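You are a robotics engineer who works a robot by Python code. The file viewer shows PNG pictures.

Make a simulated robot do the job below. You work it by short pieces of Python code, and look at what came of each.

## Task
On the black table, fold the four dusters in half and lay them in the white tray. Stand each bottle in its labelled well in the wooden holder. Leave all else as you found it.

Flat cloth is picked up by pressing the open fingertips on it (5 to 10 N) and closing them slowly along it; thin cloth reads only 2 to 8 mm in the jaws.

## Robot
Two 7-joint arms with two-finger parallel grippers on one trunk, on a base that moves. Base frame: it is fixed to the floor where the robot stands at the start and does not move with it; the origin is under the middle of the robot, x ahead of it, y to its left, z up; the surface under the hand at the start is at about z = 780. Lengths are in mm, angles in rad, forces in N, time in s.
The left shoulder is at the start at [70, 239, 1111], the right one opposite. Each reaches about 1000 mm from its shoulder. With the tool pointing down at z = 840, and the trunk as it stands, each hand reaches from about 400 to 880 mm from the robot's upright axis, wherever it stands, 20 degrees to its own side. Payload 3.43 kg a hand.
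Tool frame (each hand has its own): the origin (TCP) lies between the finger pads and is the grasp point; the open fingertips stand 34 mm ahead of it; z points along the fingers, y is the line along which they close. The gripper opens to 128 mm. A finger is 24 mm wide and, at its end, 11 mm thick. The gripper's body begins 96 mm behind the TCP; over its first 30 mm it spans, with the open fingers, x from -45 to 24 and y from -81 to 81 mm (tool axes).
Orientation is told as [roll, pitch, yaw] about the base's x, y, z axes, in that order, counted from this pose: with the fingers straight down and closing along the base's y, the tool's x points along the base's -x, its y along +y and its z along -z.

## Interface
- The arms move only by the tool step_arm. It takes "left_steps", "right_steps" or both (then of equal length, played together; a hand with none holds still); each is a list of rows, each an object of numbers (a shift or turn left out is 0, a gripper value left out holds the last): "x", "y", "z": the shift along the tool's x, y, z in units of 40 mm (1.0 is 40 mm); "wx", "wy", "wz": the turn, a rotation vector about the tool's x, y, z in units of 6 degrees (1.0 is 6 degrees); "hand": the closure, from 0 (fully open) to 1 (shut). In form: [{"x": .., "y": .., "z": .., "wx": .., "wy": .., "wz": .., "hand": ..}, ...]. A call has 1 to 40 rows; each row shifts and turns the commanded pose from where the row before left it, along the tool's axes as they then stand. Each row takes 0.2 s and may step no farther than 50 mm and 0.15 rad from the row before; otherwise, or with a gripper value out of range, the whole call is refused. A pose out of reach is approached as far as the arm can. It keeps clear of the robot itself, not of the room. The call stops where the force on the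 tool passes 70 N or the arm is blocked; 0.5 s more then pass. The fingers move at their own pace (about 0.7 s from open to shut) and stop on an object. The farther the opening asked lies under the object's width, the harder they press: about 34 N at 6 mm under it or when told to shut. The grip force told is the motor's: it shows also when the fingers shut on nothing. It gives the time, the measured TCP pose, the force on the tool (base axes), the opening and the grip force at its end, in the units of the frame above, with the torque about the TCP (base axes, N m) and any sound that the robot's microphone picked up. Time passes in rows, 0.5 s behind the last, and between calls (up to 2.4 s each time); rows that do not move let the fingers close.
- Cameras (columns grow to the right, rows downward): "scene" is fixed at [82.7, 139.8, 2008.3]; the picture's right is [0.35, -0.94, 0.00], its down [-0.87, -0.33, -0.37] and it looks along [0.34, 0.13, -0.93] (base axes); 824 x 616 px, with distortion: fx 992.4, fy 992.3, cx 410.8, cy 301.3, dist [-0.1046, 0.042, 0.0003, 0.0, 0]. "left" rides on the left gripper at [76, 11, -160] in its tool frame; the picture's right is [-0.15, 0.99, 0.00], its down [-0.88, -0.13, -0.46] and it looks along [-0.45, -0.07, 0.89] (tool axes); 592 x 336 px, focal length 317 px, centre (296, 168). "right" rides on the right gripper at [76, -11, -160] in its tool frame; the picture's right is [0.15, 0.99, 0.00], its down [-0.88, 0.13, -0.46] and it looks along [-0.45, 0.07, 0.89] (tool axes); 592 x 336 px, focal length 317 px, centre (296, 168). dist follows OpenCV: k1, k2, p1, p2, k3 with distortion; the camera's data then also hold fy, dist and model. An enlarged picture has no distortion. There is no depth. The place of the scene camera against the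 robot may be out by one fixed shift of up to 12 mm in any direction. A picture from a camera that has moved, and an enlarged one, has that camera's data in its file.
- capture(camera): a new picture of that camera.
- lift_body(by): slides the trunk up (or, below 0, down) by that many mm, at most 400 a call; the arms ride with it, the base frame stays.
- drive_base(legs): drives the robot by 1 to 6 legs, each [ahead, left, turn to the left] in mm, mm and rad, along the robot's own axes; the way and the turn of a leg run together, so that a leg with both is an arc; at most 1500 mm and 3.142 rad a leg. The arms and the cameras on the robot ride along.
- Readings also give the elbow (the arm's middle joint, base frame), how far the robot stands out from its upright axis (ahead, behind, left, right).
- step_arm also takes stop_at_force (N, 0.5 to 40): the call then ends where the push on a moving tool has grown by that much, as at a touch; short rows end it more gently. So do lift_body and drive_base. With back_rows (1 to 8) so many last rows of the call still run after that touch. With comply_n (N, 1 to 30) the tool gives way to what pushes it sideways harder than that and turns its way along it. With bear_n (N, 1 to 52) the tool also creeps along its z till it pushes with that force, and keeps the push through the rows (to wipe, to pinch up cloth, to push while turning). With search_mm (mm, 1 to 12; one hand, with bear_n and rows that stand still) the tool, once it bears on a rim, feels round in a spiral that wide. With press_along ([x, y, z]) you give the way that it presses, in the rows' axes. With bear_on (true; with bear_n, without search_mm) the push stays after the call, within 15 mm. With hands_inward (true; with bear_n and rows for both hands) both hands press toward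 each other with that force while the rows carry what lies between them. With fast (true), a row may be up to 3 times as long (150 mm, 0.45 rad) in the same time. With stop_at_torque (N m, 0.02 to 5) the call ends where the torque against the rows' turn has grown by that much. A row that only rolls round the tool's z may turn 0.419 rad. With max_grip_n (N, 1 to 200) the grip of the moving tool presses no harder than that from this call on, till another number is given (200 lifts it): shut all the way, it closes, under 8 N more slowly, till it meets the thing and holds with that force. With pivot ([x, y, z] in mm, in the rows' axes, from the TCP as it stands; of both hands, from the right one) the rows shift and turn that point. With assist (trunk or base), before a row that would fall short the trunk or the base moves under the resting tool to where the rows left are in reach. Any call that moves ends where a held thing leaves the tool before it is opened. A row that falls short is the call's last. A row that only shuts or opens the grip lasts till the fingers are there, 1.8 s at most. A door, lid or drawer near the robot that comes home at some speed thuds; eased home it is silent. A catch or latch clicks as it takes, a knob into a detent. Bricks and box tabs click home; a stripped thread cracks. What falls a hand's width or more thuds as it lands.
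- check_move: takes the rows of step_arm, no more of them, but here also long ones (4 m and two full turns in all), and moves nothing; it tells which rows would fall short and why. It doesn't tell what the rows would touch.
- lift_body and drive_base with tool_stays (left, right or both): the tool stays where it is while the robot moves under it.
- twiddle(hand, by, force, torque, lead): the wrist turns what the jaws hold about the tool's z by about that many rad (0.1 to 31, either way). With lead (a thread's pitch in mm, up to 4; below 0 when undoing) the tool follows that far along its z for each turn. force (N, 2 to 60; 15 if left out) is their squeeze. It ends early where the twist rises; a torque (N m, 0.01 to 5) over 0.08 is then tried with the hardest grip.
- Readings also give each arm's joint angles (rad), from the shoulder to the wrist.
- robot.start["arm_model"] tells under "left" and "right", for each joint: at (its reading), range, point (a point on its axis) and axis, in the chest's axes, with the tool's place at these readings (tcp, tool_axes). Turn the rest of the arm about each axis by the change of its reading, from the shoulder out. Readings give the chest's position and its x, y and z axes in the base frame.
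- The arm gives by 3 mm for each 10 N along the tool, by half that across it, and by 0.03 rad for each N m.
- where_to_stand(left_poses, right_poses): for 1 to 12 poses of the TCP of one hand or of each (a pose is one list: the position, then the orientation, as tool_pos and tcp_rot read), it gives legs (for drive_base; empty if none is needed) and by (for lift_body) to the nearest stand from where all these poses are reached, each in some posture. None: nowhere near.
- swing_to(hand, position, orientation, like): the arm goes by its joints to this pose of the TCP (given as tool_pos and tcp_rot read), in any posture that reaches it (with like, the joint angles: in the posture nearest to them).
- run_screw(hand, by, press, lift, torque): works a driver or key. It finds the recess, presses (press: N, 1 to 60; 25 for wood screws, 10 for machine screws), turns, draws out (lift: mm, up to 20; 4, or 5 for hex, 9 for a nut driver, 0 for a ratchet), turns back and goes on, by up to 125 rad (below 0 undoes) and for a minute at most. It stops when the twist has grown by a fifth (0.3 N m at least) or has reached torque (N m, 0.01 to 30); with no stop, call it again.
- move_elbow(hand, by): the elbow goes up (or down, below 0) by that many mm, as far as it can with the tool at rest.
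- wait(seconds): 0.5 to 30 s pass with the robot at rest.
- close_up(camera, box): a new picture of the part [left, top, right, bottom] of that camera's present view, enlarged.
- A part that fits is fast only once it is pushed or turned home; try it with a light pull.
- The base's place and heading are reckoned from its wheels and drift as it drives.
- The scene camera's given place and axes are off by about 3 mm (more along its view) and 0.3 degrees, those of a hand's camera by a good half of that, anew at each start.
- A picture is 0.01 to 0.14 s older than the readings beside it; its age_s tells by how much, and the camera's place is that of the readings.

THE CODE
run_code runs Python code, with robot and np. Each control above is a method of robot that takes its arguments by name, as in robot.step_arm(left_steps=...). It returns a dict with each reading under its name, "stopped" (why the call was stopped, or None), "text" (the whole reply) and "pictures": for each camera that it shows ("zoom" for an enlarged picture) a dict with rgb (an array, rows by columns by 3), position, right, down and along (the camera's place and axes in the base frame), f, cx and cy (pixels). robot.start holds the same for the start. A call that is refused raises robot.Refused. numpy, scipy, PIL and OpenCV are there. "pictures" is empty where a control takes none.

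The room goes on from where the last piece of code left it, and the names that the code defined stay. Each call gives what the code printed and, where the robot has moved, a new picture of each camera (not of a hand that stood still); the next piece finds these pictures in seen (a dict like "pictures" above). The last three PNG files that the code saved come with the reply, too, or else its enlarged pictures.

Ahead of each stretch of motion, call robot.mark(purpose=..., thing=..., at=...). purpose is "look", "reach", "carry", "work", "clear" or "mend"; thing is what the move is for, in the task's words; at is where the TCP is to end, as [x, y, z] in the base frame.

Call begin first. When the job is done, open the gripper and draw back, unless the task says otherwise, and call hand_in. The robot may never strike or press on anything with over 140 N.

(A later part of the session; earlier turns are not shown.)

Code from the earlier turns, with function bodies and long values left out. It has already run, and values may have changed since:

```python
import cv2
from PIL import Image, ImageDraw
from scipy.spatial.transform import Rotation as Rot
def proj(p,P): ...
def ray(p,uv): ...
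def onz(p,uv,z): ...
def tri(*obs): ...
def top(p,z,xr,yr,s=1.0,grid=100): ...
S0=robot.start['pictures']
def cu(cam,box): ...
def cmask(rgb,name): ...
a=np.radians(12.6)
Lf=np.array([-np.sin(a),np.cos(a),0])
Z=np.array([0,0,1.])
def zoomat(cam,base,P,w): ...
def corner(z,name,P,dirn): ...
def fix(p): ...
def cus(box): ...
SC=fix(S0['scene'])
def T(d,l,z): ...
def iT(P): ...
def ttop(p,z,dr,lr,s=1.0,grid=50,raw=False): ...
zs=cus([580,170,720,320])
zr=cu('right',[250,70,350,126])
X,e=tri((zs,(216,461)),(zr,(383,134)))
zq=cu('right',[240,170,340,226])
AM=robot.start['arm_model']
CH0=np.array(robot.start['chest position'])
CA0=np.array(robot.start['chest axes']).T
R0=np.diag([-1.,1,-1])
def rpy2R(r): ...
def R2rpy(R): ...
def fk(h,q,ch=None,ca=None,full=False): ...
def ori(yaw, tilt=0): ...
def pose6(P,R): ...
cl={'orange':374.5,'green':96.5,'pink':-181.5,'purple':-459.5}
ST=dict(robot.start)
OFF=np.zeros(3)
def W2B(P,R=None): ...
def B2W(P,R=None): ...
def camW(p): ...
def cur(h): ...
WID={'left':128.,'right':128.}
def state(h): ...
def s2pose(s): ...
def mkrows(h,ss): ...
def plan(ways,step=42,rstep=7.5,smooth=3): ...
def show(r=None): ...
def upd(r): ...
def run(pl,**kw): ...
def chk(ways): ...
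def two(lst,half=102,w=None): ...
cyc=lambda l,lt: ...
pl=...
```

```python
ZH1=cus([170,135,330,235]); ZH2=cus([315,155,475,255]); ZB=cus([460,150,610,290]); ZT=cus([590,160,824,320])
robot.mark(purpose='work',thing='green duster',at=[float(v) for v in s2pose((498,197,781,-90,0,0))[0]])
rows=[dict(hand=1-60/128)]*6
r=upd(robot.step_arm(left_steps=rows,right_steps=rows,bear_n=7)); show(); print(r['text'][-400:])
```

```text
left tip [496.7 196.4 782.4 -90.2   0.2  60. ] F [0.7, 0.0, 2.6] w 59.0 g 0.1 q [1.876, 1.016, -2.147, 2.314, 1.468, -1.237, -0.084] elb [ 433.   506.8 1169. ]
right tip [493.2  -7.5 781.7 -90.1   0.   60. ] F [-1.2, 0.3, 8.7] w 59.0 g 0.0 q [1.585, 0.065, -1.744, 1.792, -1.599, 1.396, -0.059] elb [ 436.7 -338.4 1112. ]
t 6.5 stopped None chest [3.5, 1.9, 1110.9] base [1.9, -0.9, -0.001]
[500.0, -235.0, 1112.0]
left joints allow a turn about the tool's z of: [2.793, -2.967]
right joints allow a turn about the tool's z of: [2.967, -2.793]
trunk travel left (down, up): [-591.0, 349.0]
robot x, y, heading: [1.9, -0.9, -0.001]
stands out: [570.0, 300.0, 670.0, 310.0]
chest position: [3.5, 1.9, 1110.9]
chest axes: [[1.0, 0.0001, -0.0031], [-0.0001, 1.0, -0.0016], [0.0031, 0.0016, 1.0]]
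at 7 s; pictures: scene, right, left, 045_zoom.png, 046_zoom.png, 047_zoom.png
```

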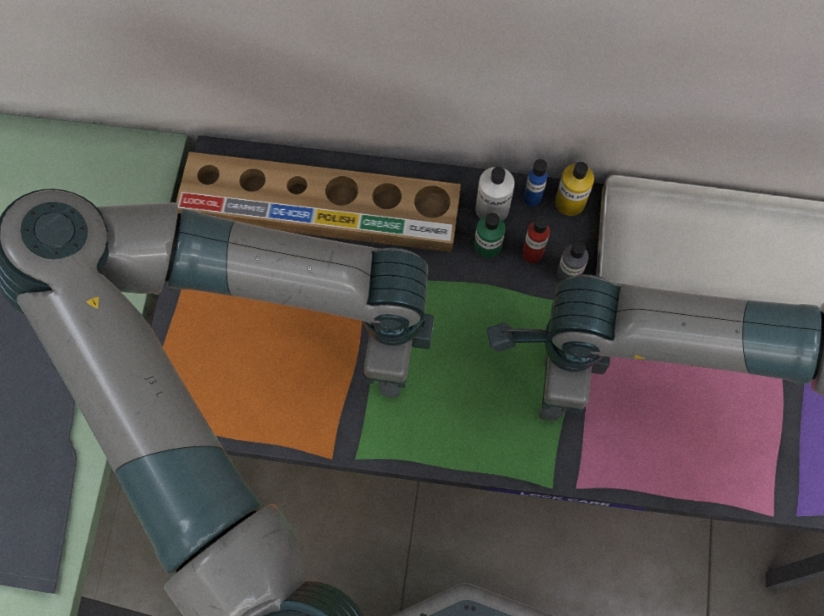

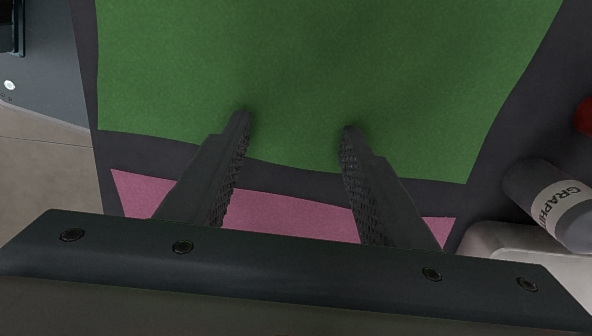

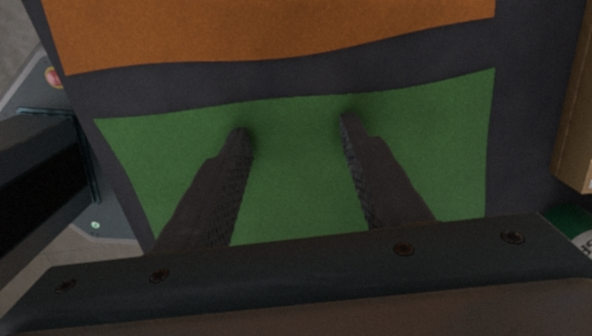

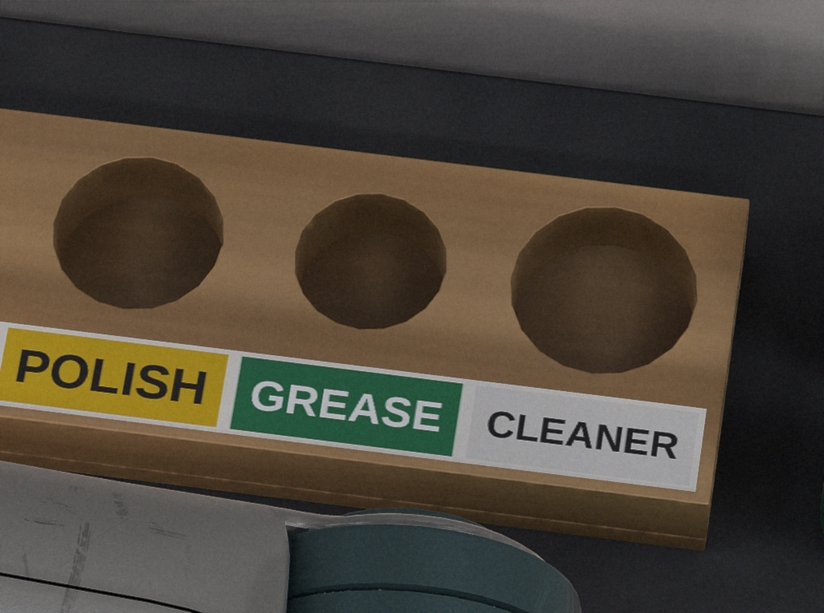

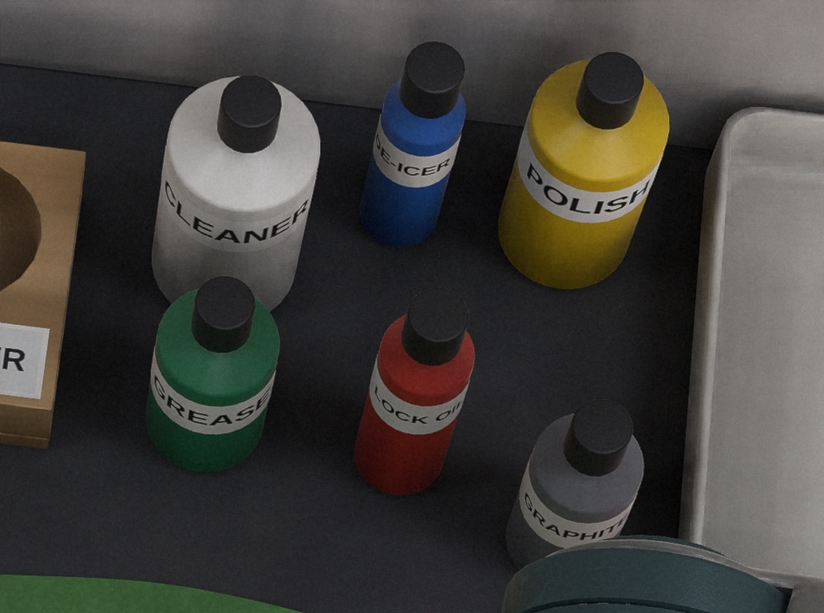

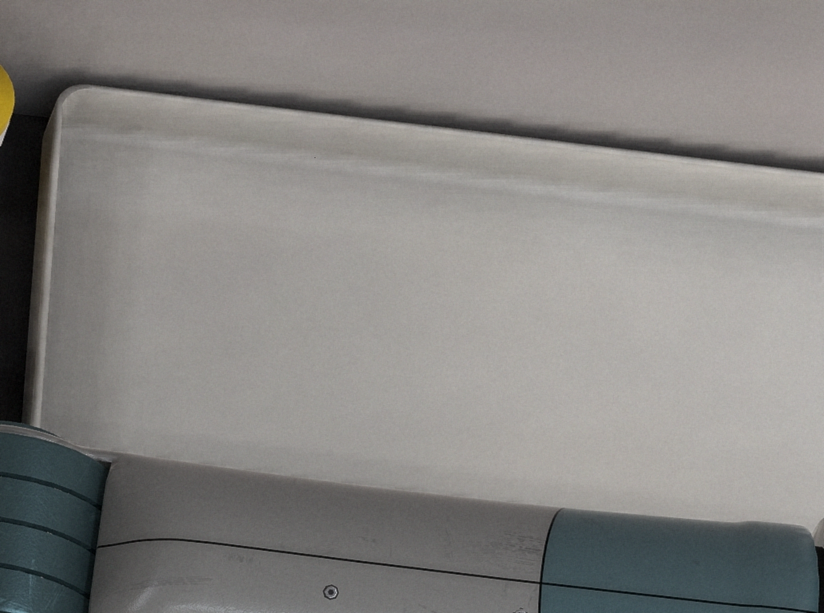

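```python
def pinch(w0=60,still=4,n=12,bear=7):
    rows=[dict(hand=1-w0/128)]*still+[dict(hand=float(1-w/128)) for w in np.linspace(w0,0,n+1)[1:]]+[dict(hand=1.0)]
    r=upd(robot.step_arm(left_steps=rows,right_steps=rows,bear_n=bear)); WID['left']=WID['right']=0.
    return r
pinch(); show()
```

```text
left tip [497.9 196.3 782.1 -90.2   0.3   0. ] F [2.0, 0.4, 7.1] w 4.0 g 4.2 q [1.871, 1.021, -2.14, 2.313, 1.466, -1.239, -0.087] elb [ 433.2  507.7 1167. ]
right tip [494.   -7.4 781.8 -89.8   0.4   0. ] F [1.3, 1.3, 6.2] w 3.6 g 6.0 q [1.588, 0.061, -1.745, 1.794, -1.604, 1.398, -0.058] elb [ 437.1 -336.5 1113. ]
t 15.2 stopped None chest [3.7, 1.8, 1110.9] base [1.9, -0.9, -0.001]
at 15 s; pictures: scene, right, left
```

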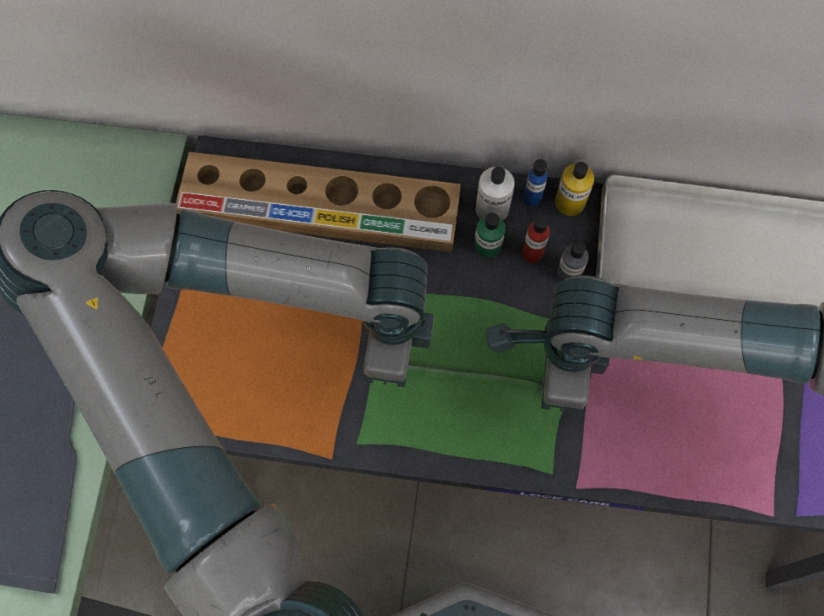

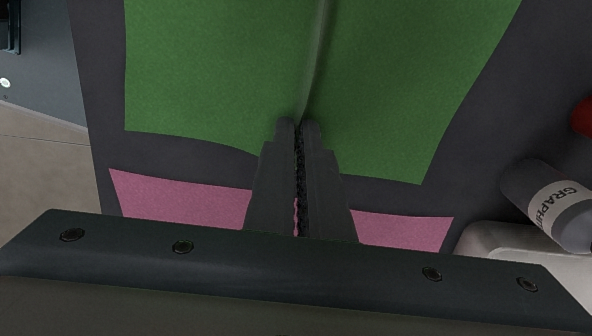

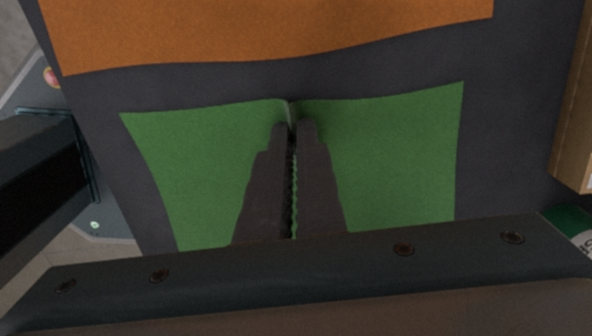

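```python
def edges(name,p,lr,z=782):
    im,X,Y=ttop(p,z,(330,680),lr,2,raw=True)
    m=cmask(im,name)>0
    return im,X,Y,m
zs=cus([340,270,590,490]); ttop(zs,782,(350,660),(-60,250),2.5).save('a.png')
zl=cu('left',[230,70,370,150]); zr=cu('right',[230,60,370,140])
Image.fromarray(np.vstack([zl['rgb'],zr['rgb']])).save('b.png')
for n,p,pts in(('left',seen['left'],[(120,113),(463,82)]),('right',seen['right'],[(125,131),(421,184)])):
    print(n,[iT(onz(p,u,782)) for u in pts])
```

```text
left [array([389.5, 228.8, 782. ]), array([602.6, 215.7, 782. ])]
right [array([384.4, -20.3, 782. ]), array([587.9, -30.7, 782. ])]
at 15 s; pictures: a.png, b.png
```

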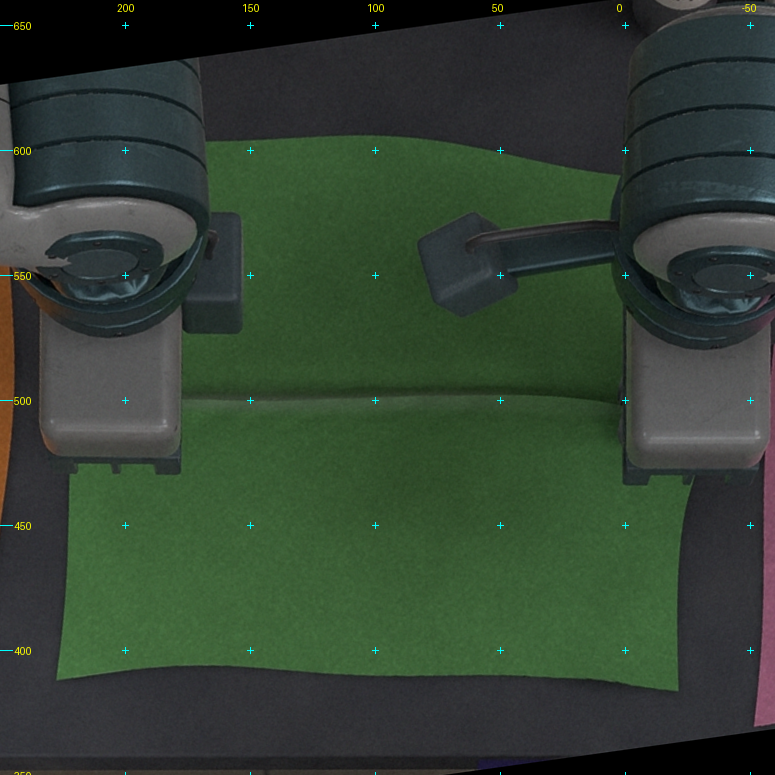

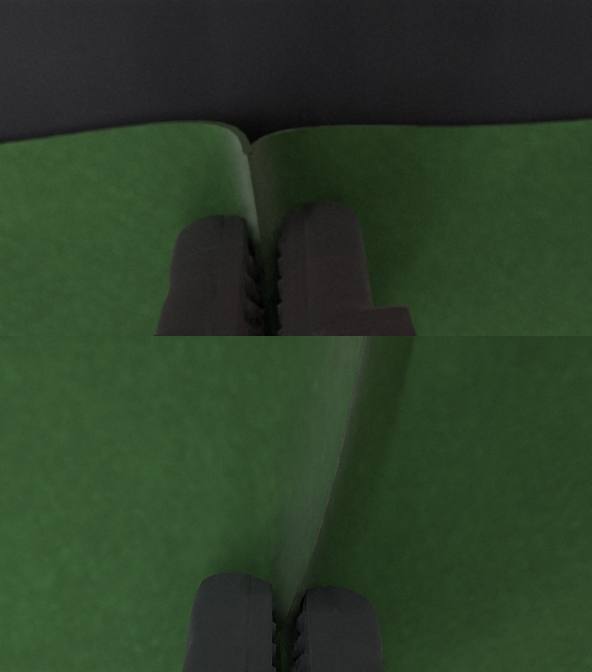

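```python
sl,sr=state('left'),state('right')
pl=plan({'left':[(498,196.5,925,-90,0,0)],'right':[(495,-7.5,925,-90,0,0)]},step=18)
robot.mark(purpose='work',thing='green duster',at=[float(v) for v in s2pose(pl['left'][-1])[0]])
run(pl); show()
zs=cus([340,270,590,490])
```

```text
left tip [498.2 196.9 922.2 -89.7  -0.5   0. ] F [-0.3, -1.4, 0.2] w 2.4 g 34.0 q [2.131, 1.051, -1.993, 2.29, 1.827, -1.447, -0.182] elb [ 402.5  521.8 1227. ]
right tip [495.   -7.8 921.4 -90.4  -0.1   0. ] F [-0.3, 1.4, -0.5] w 2.8 g 4.0 q [1.77, 0.077, -1.571, 1.775, -1.375, 1.543, -0.087] elb [ 426.8 -341.3 1196. ]
t 17.6 stopped None chest [4.2, 1.9, 1110.8] base [1.9, -0.9, -0.001]
at 18 s; pictures: scene, right, left, 056_zoom.png
```

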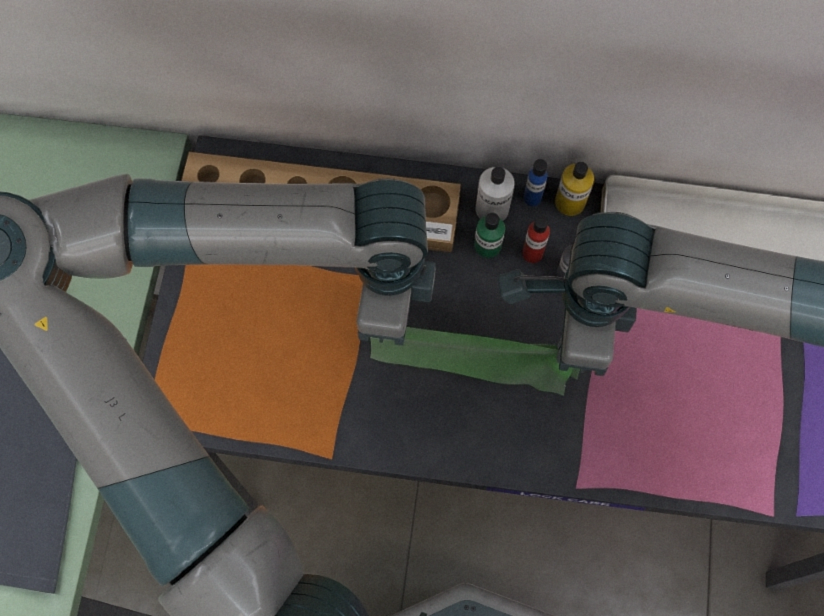

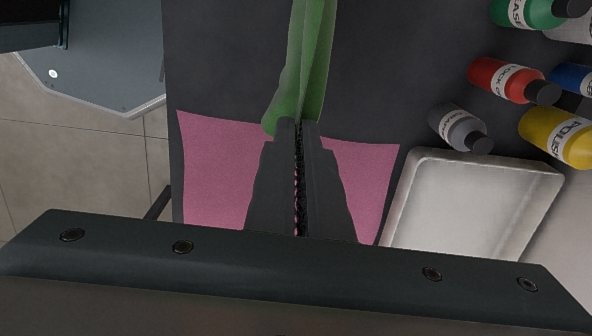

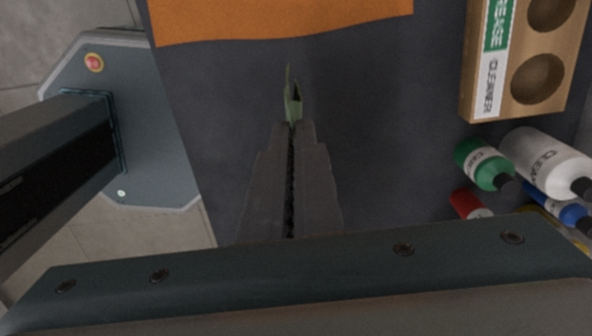

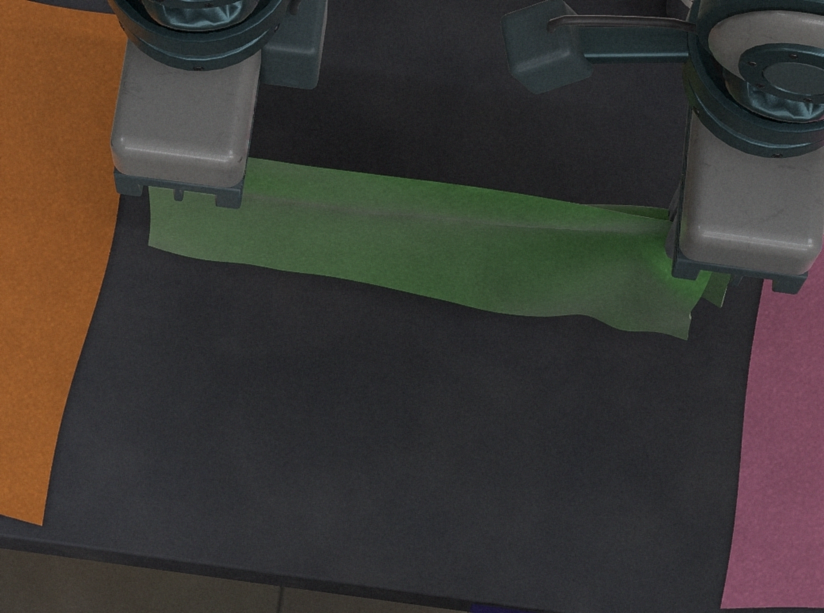

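```python
w=two([(530,-130,935,5,0),(620,-196,938,18,0),(775,-196,912,35,0)],half=102.3)
print(chk(w))
pl=plan(w,step=30,smooth=4); print(len(pl['left']))
robot.mark(purpose='carry',thing='green duster',at=[float(v) for v in s2pose(pl['left'][-1])[0]])
run(pl); show()
zs=cus([590,120,824,320])
```

```text
every row is in reach
20
left tip [773.8 -95.  912.4 -90.3  35.2   0. ] F [-2.3, -1.2, 1.1] w 2.4 g 34.0 q [1.948, 0.258, -2.077, 1.6, 1.279, -1.157, 0.089] elb [ 526.8  211.2 1253. ]
right tip [ 775.3 -297.9  910.8  -89.8   34.8    0. ] F [-1.3, 0.9, -3.0] w 2.8 g 3.6 q [1.637, 0.515, -1.613, 1.522, -1.972, 1.147, -0.688] elb [ 354.9 -511.7 1136. ]
t 24.6 stopped None chest [5.6, -0.4, 1111.7] base [1.9, -0.9, -0.001]
at 25 s; pictures: scene, right, left, 060_zoom.png
```

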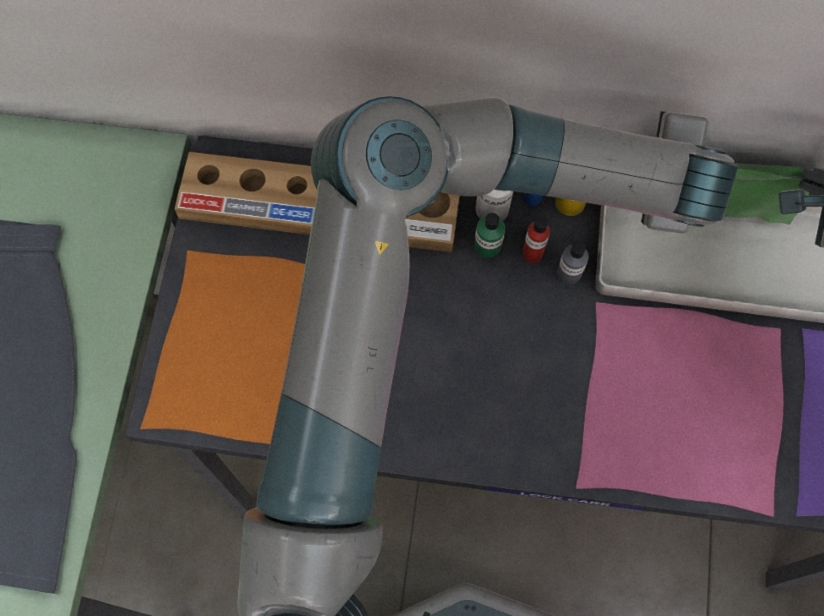

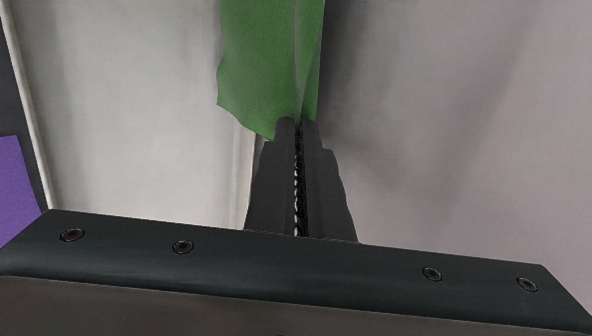

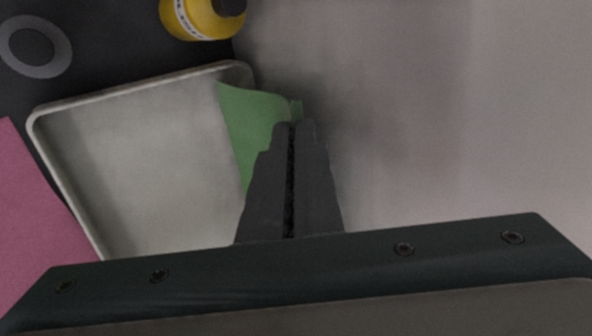

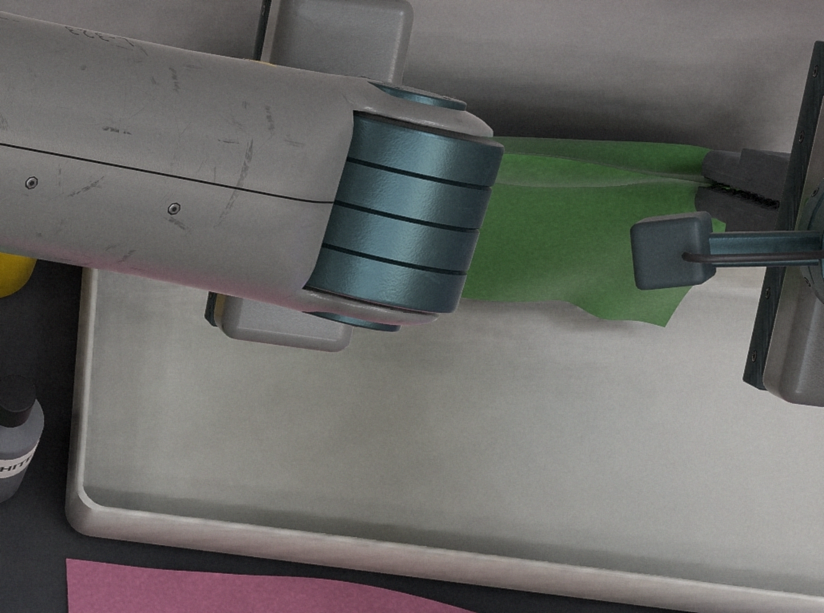

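```python
X,e=tri((zs,(665,326)),(seen['right'],(217,104))); print(iT(X),e)
for zz in(795,800,805,810): print(zz,iT(onz(seen['left'],(215,80),zz)),iT(onz(zs,(500,299),zz)))
print('tray',[iT(onz(seen['left'],u,805)) for u in[(28,120),(130,85),(252,75),(70,195)]])
print('tray r',[iT(onz(seen['right'],u,805)) for u in[(45,190),(252,160),(245,225)]])
print('purple',iT(onz(seen['right'],(17,135),782)))
```

```text
[ 780.2 -322.9  770.5] [np.float64(2.296090164020061), np.float64(2.29609016401999)]
795 [772.2 -66.7 795. ] [ 770.1 -242.4  795. ]
800 [770.4 -65.8 800. ] [ 767.3 -240.9  800. ]
805 [768.6 -65.  805. ] [ 764.6 -239.4  805. ]
810 [766.9 -64.2 810. ] [ 761.9 -237.9  810. ]
tray [array([635.7, -59.2, 805. ]), array([702.9, -52.8, 805. ]), array([804.4, -69.1, 805. ]), array([ 635.7, -118.5,  805. ])]
tray r [array([ 635. , -369.5,  805. ]), array([ 806.6, -370.7,  805. ]), array([ 805.7, -455.3,  805. ])]
purple [ 625.  -334.1  782. ]
at 25 s; pictures: none, as the robot has not moved
```

```python
def stroke(l,z0=784,d0=786,L=107,tilt=35):
    pts=[(d0,l,z0+L+3,tilt,0)]
    for x in (20,40,60,80,95,103):
        pts.append((d0-x,l,z0+max((L**1.4-x**1.4)**(1/1.4),15),tilt,0))
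    return pts
w=two(stroke(-197),half=102.3)
pl=plan(w,step=14,smooth=2); print(len(pl['left']))
robot.mark(purpose='carry',thing='green duster',at=[float(v) for v in s2pose(pl['left'][-1])[0]])
run(pl); show()
zs=cus([590,120,824,320])
```

```text
16
left tip [683.7 -94.4 799.1 -90.3  35.2   0. ] F [-1.5, -2.3, 1.9] w 2.4 g 34.2 q [1.826, 0.22, -2.157, 1.852, 1.033, -1.21, 0.473] elb [ 540.3  193.8 1200.9]
right tip [ 682.8 -298.9  798.8  -90.3   35.2    0. ] F [-0.4, 2.3, -2.1] w 2.8 g 3.9 q [1.482, 0.658, -1.689, 1.854, -2.255, 1.122, -0.405] elb [ 312.9 -557.7 1076. ]
t 28.9 stopped None chest [5.1, -0.8, 1110.9] base [1.9, -0.9, -0.001]
at 29 s; pictures: scene, right, left, 063_zoom.png
```

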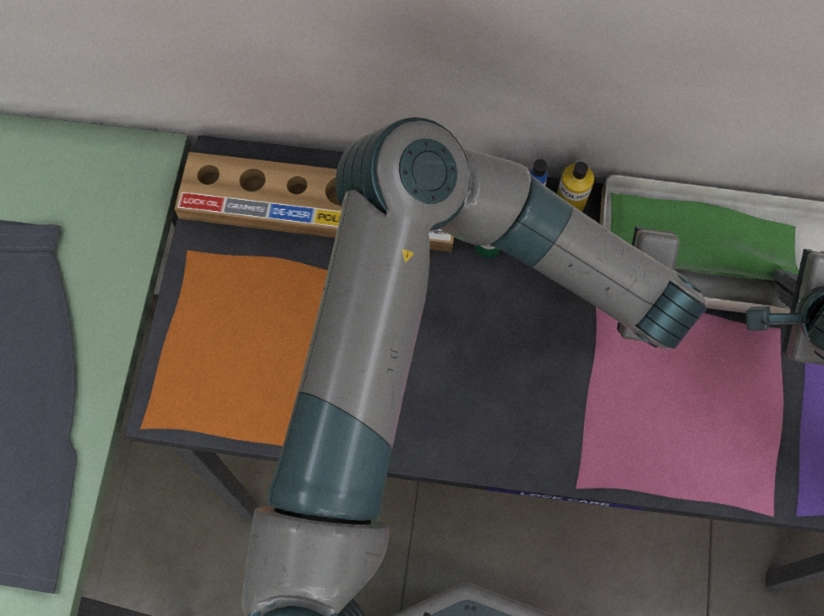

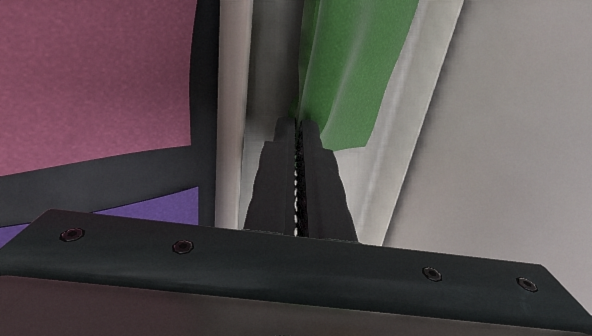

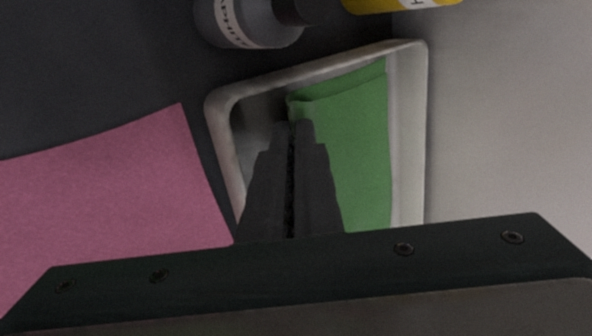

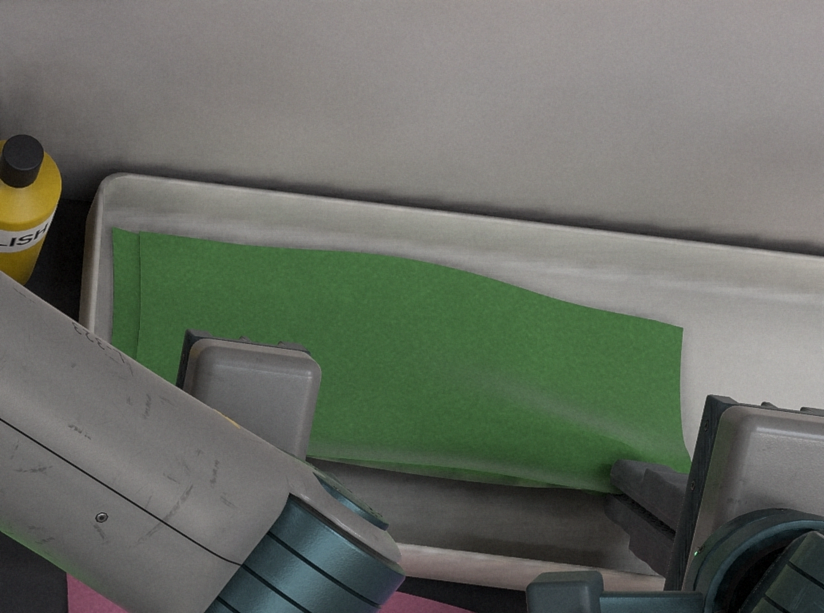

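```python
def release_way(d,l,z,tilt=35):
    s,c=np.sin(np.radians(tilt)),np.cos(np.radians(tilt))
    return [(d-45*s,l,z+45*c,tilt,16)]
def openrows(w):
    rows=[dict(hand=1-w/128)]*2
    r=upd(robot.step_arm(left_steps=rows,right_steps=rows)); WID['left']=WID['right']=float(w)
w=two(release_way(683,-197,799)+[(600,-190,890,15,50),(540,-184,900,0,60)],half=102.3)
robot.mark(purpose='clear',thing='green duster',at=[float(v) for v in s2pose(w['left'][-1])[0]])
WID['left']=WID['right']=16.
pl=plan(w,step=[12,35,35],smooth=3)
pl={h:np.vstack([[state(h)]*2,pl[h]]) for h in pl}
run(pl); show()
zs=cus([590,160,824,320]); ttop(zs,786,(620,830),(-380,-30),2.5).save('a.png')
```

```text
left tip [540.  -81.5 900.  -89.7  -0.2  60. ] F [-0.4, 0.4, 0.8] w 58.4 g 0.1 q [1.934, 0.356, -1.876, 1.862, 1.854, -1.311, 0.072] elb [ 526.3  250.2 1249. ]
right tip [ 541.  -286.   901.5  -90.    -0.2   60. ] F [0.7, 0.3, -0.2] w 58.4 g 0.0 q [1.731, 0.62, -1.625, 1.82, -1.435, 1.578, -0.593] elb [ 321.8 -545.3 1168. ]
t 32.2 stopped None chest [5.1, -0.6, 1110.6] base [1.9, -0.9, -0.001]
at 32 s; pictures: scene, right, left, a.png
```

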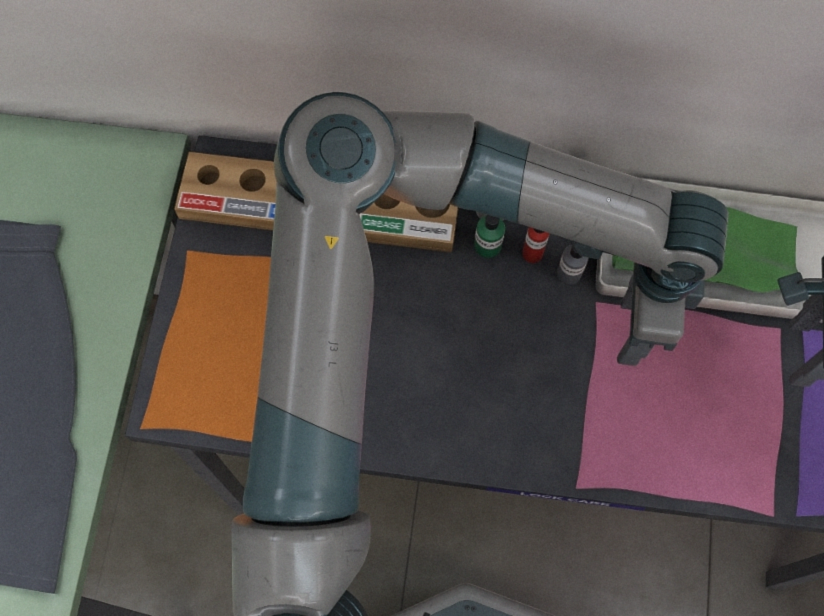

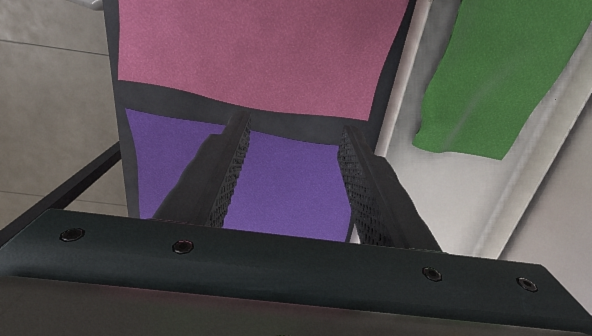

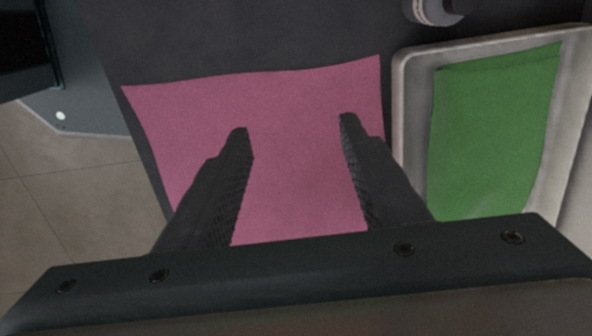

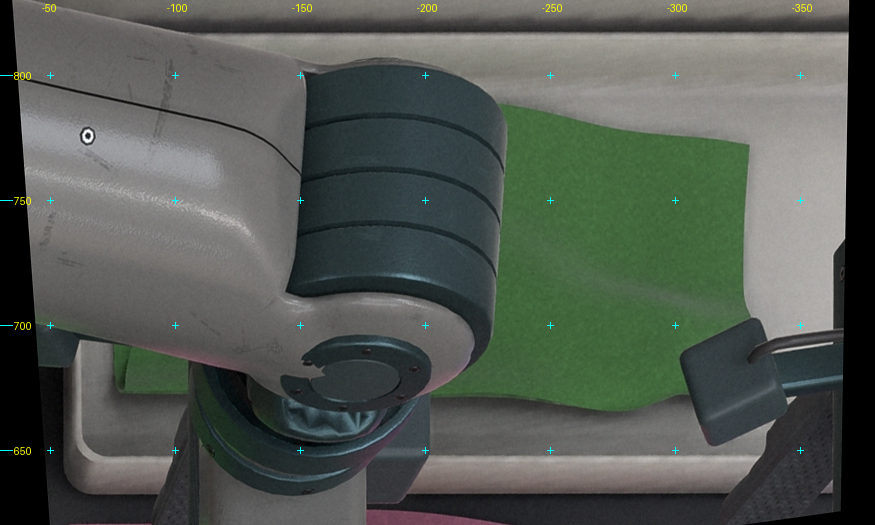

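```python
zr=cu('right',[400,60,560,170]); zl=cu('left',[410,20,590,230])
Image.fromarray(np.vstack([zr['rgb'],zl['rgb']])).save('a.png')
ttop(seen['right'],784,(330,850),(-700,-100),1.5).save('b.png')
print('foot',iT(onz(SC,(775,580),0)),iT(onz(SC,(250,512),0)),'corner',iT(onz(SC,(823,615),0)))
print('floor',[iT(onz(seen['right'],u,0)) for u in[(0,0),(0,230),(45,208),(110,210)]])
```

```text
foot [ 403.2 -573.8    0. ] [397.3 487.6   0. ] corner [ 346.4 -671.9    0. ]
floor [array([-373.6, -327.2,    0. ]), array([ -617. , -1254.1,     0. ]), array([ -399. , -1105.5,     0. ]), array([ -131.4, -1075.5,     0. ])]
at 32 s; pictures: a.png, b.png
```

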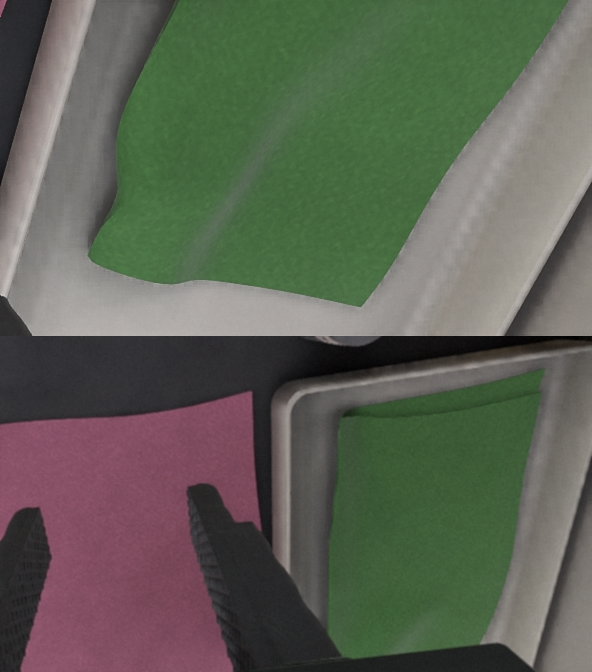

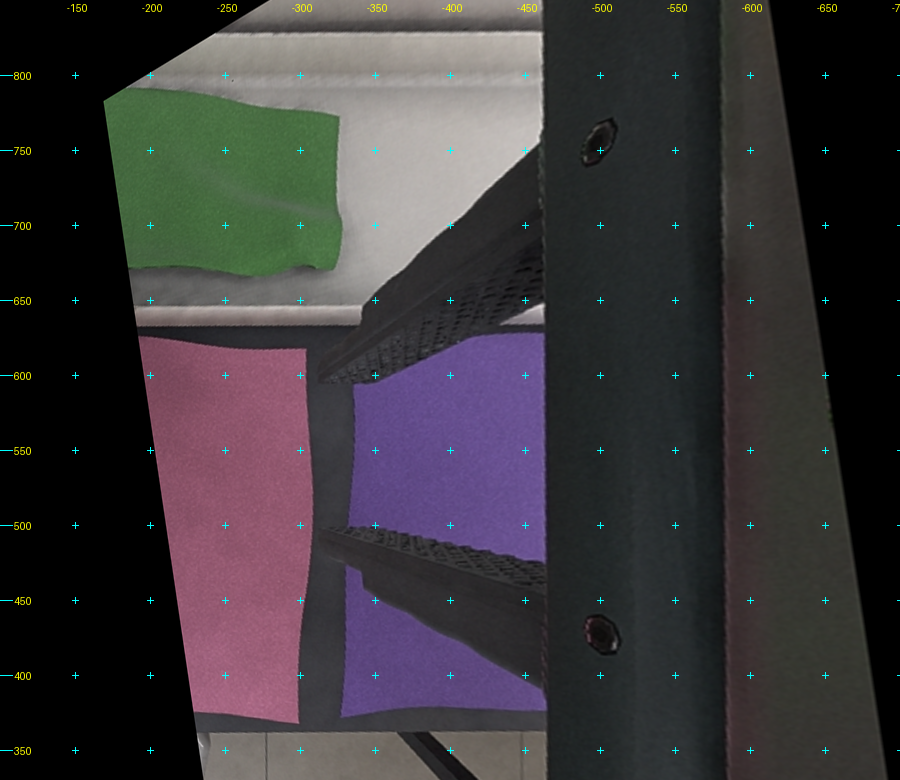

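```python
z1=cu('right',[400,105,498,161]); z2=cu('right',[410,40,508,96])
def bright(im,g=1.5): return np.clip(im.astype(float)*g,0,255).astype(np.uint8)
Image.fromarray(bright(np.vstack([z2['rgb'],z1['rgb']]))).save('a.png')
z3=cus([715,195,824,305]); Image.fromarray(bright(z3['rgb'])).save('b.png')
import os; print(sorted(os.listdir('.'))[-30:])
```

```text
['.link', '.mark', '.new', '.shown', 'a.png', 'b.png', 'c.png', 'now.json', 'pics', 'printed.txt', 'top.png', 'topl.png', 'topr.png']
at 32 s; pictures: a.png, b.png
```

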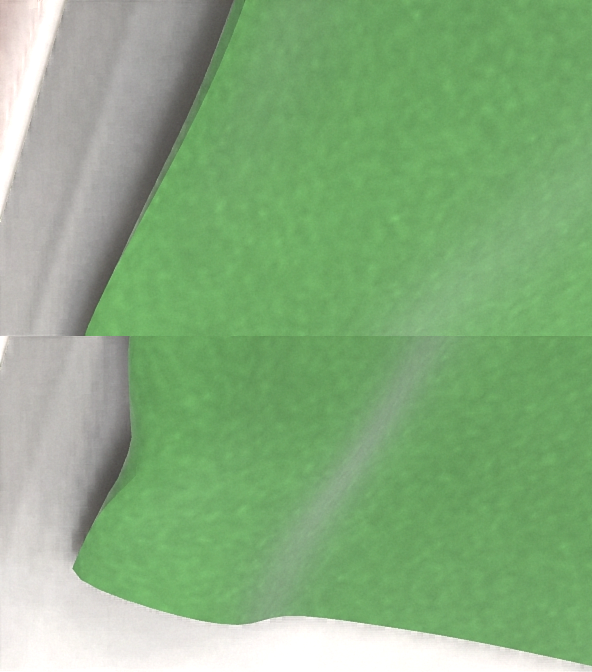

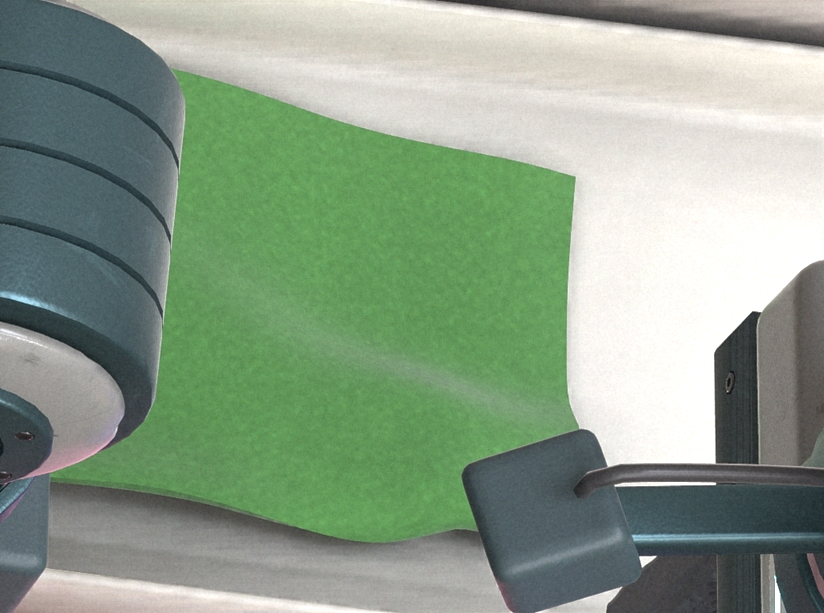

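```python
from scipy import ndimage as ndi
def mosaic(cam,boxes): return [camW(cu(cam,b)) for b in boxes]
ML=mosaic('left',[[420,t,560,t+79] for t in (30,90,150)])
MR=mosaic('right',[[400,90,540,169],[425,25,565,104],[450,0,590,79]])
def rect(ps,z,dr,lr,s):
    out=None
    for p in ps:
        im,X,Y=ttop(p,z,dr,lr,s,raw=True); g=im[...,1].astype(np.float32); ok=ndi.binary_erosion(im.sum(-1)>0,iterations=3)
        if out is None: out=np.full(g.shape,np.nan,np.float32)
        out=np.where(np.isnan(out)&ok,g,out)
    return out,X,Y
def hp(g,s):
    m=~np.isnan(g); g0=np.where(m,g,0)
    f=lambda sg: ndi.gaussian_filter(g0,sg)/np.maximum(ndi.gaussian_filter(m.astype(np.float32),sg),1e-3)
    return np.where(m,np.clip(f(0.6*s)-f(2.2*s),-3,3),0)
def hmap(A,B,dr,lr,zs,s=2,win=5):
    sc=[]
    for z in zs:
        x=hp(rect(A,z,dr,lr,s)[0],s); y=hp(rect(B,z,dr,lr,s)[0],s); G=lambda v: ndi.gaussian_filter(v,win*s)
        sc.append(G(x*y)/np.sqrt(G(x*x)*G(y*y)+1e-6))
    sc=np.array(sc); return zs[sc.argmax(0)],sc.max(0)
dr,lr=(650,810),(-340,-150)
H,Q=hmap(ML,MR,dr,lr,np.arange(780,806,0.5))
col=cv2.applyColorMap(np.clip((H-780)*10,0,255).astype(np.uint8),cv2.COLORMAP_JET)[...,::-1].copy(); col[Q<0.35]=0
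g=np.nan_to_num(rect(MR,788,dr,lr,2)[0]).astype(np.uint8)
Image.fromarray(np.hstack([col,np.dstack([g]*3)])).resize((1520,640)).save('a.png')
for d in range(790,665,-10): print(d,[f"{H[(810-d)*2,(-150-l)*2]:.0f}" if Q[(810-d)*2,(-150-l)*2]>0.35 else '  -' for l in range(-180,-331,-15)])
print([iT(onz(seen['left'],u,787)) for u in[(434,70),(560,43),(558,57)]])
```

```text
790 ['  -', '785', '790', '792', '788', '786', '  -', '  -', '  -', '  -', '  -']
780 ['790', '792', '791', '791', '792', '  -', '  -', '  -', '  -', '  -', '  -']
770 ['790', '791', '791', '792', '792', '  -', '  -', '  -', '  -', '  -', '  -']
760 ['790', '790', '790', '791', '792', '  -', '  -', '  -', '  -', '  -', '  -']
750 ['790', '790', '790', '792', '791', '  -', '  -', '  -', '  -', '  -', '  -']
740 ['790', '790', '792', '792', '792', '  -', '  -', '  -', '  -', '  -', '  -']
730 ['790', '790', '792', '795', '  -', '  -', '  -', '  -', '  -', '  -', '  -']
720 ['790', '790', '793', '796', '797', '  -', '  -', '  -', '  -', '  -', '  -']
710 ['790', '790', '793', '797', '798', '  -', '  -', '  -', '  -', '  -', '  -']
700 ['790', '791', '793', '796', '798', '  -', '  -', '  -', '  -', '  -', '  -']
690 ['  -', '793', '794', '796', '798', '792', '  -', '  -', '  -', '  -', '  -']
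680 ['  -', '795', '796', '785', '  -', '  -', '  -', '  -', '  -', '  -', '  -']
670 ['  -', '800', '802', '792', '  -', '  -', '  -', '  -', '  -', '  -', '  -']
[array([670.6, -78.3, 787. ]), array([782. , -70.4, 787. ]), array([783. , -82.7, 787. ])]
at 32 s; pictures: a.png
```

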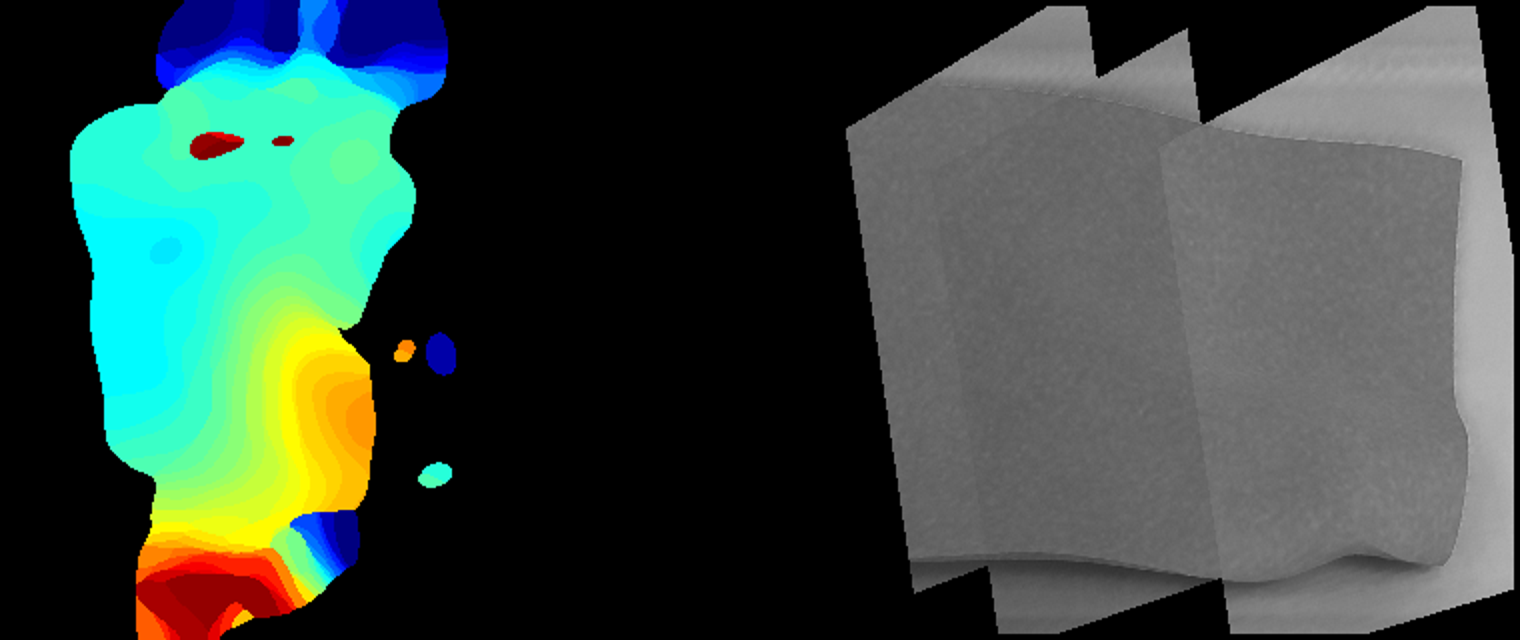

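```python
MR0,ML0=MR,ML
W0=52
w={'left':[(497,-80.5,830,-90,0,W0),(497,-80.5,783,-90,0,W0)],'right':[(494.5,-284.5,830,-90,0,W0),(494.5,-284.5,783,-90,0,W0)]}
print(chk(w))
pl=plan(w,step=[35,22])
robot.mark(purpose='reach',thing='pink duster',at=[float(v) for v in s2pose(pl['left'][-1])[0]])
run(pl); show()
if not ST['stopped']:
    robot.mark(purpose='work',thing='pink duster',at=[float(v) for v in s2pose(pl['left'][-1])[0]])
    pinch(W0,still=6,n=10); show()
    zs=cus([570,270,824,530]); ttop(zs,782,(350,660),(-340,-30),2.5).save('a.png')
```

```text
every row is in reach
left tip [497.1 -79.9 782.9 -90.1  -0.2  52. ] F [-0.8, -0.2, 1.3] w 51.2 g 0.0 q [1.789, 0.309, -2.0, 1.981, 1.627, -1.159, 0.264] elb [ 542.8  228.1 1189. ]
right tip [ 493.8 -284.6  782.6  -90.     0.2   52. ] F [0.1, -0.1, 0.0] w 51.4 g 0.1 q [1.552, 0.682, -1.705, 1.993, -1.651, 1.44, -0.475] elb [ 307.  -565.6 1100. ]
t 34.3 stopped None chest [4.9, -0.7, 1110.9] base [1.9, -0.9, -0.001]
left tip [497.4 -79.9 782.4 -90.1   0.2   0. ] F [-0.3, -0.4, 7.8] w 2.4 g 33.6 q [1.787, 0.307, -2.0, 1.981, 1.618, -1.162, 0.267] elb [ 543.8  227.9 1187. ]
right tip [ 494.  -284.8  781.7  -89.8    0.1    0. ] F [-1.2, 0.7, 6.5] w 2.4 g 34.0 q [1.548, 0.679, -1.703, 1.986, -1.653, 1.443, -0.482] elb [ 307.2 -564.6 1099. ]
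t 39.9 stopped None chest [3.7, -0.5, 1111.0] base [1.9, -0.9, -0.001]
at 40 s; pictures: scene, right, left, a.png
```

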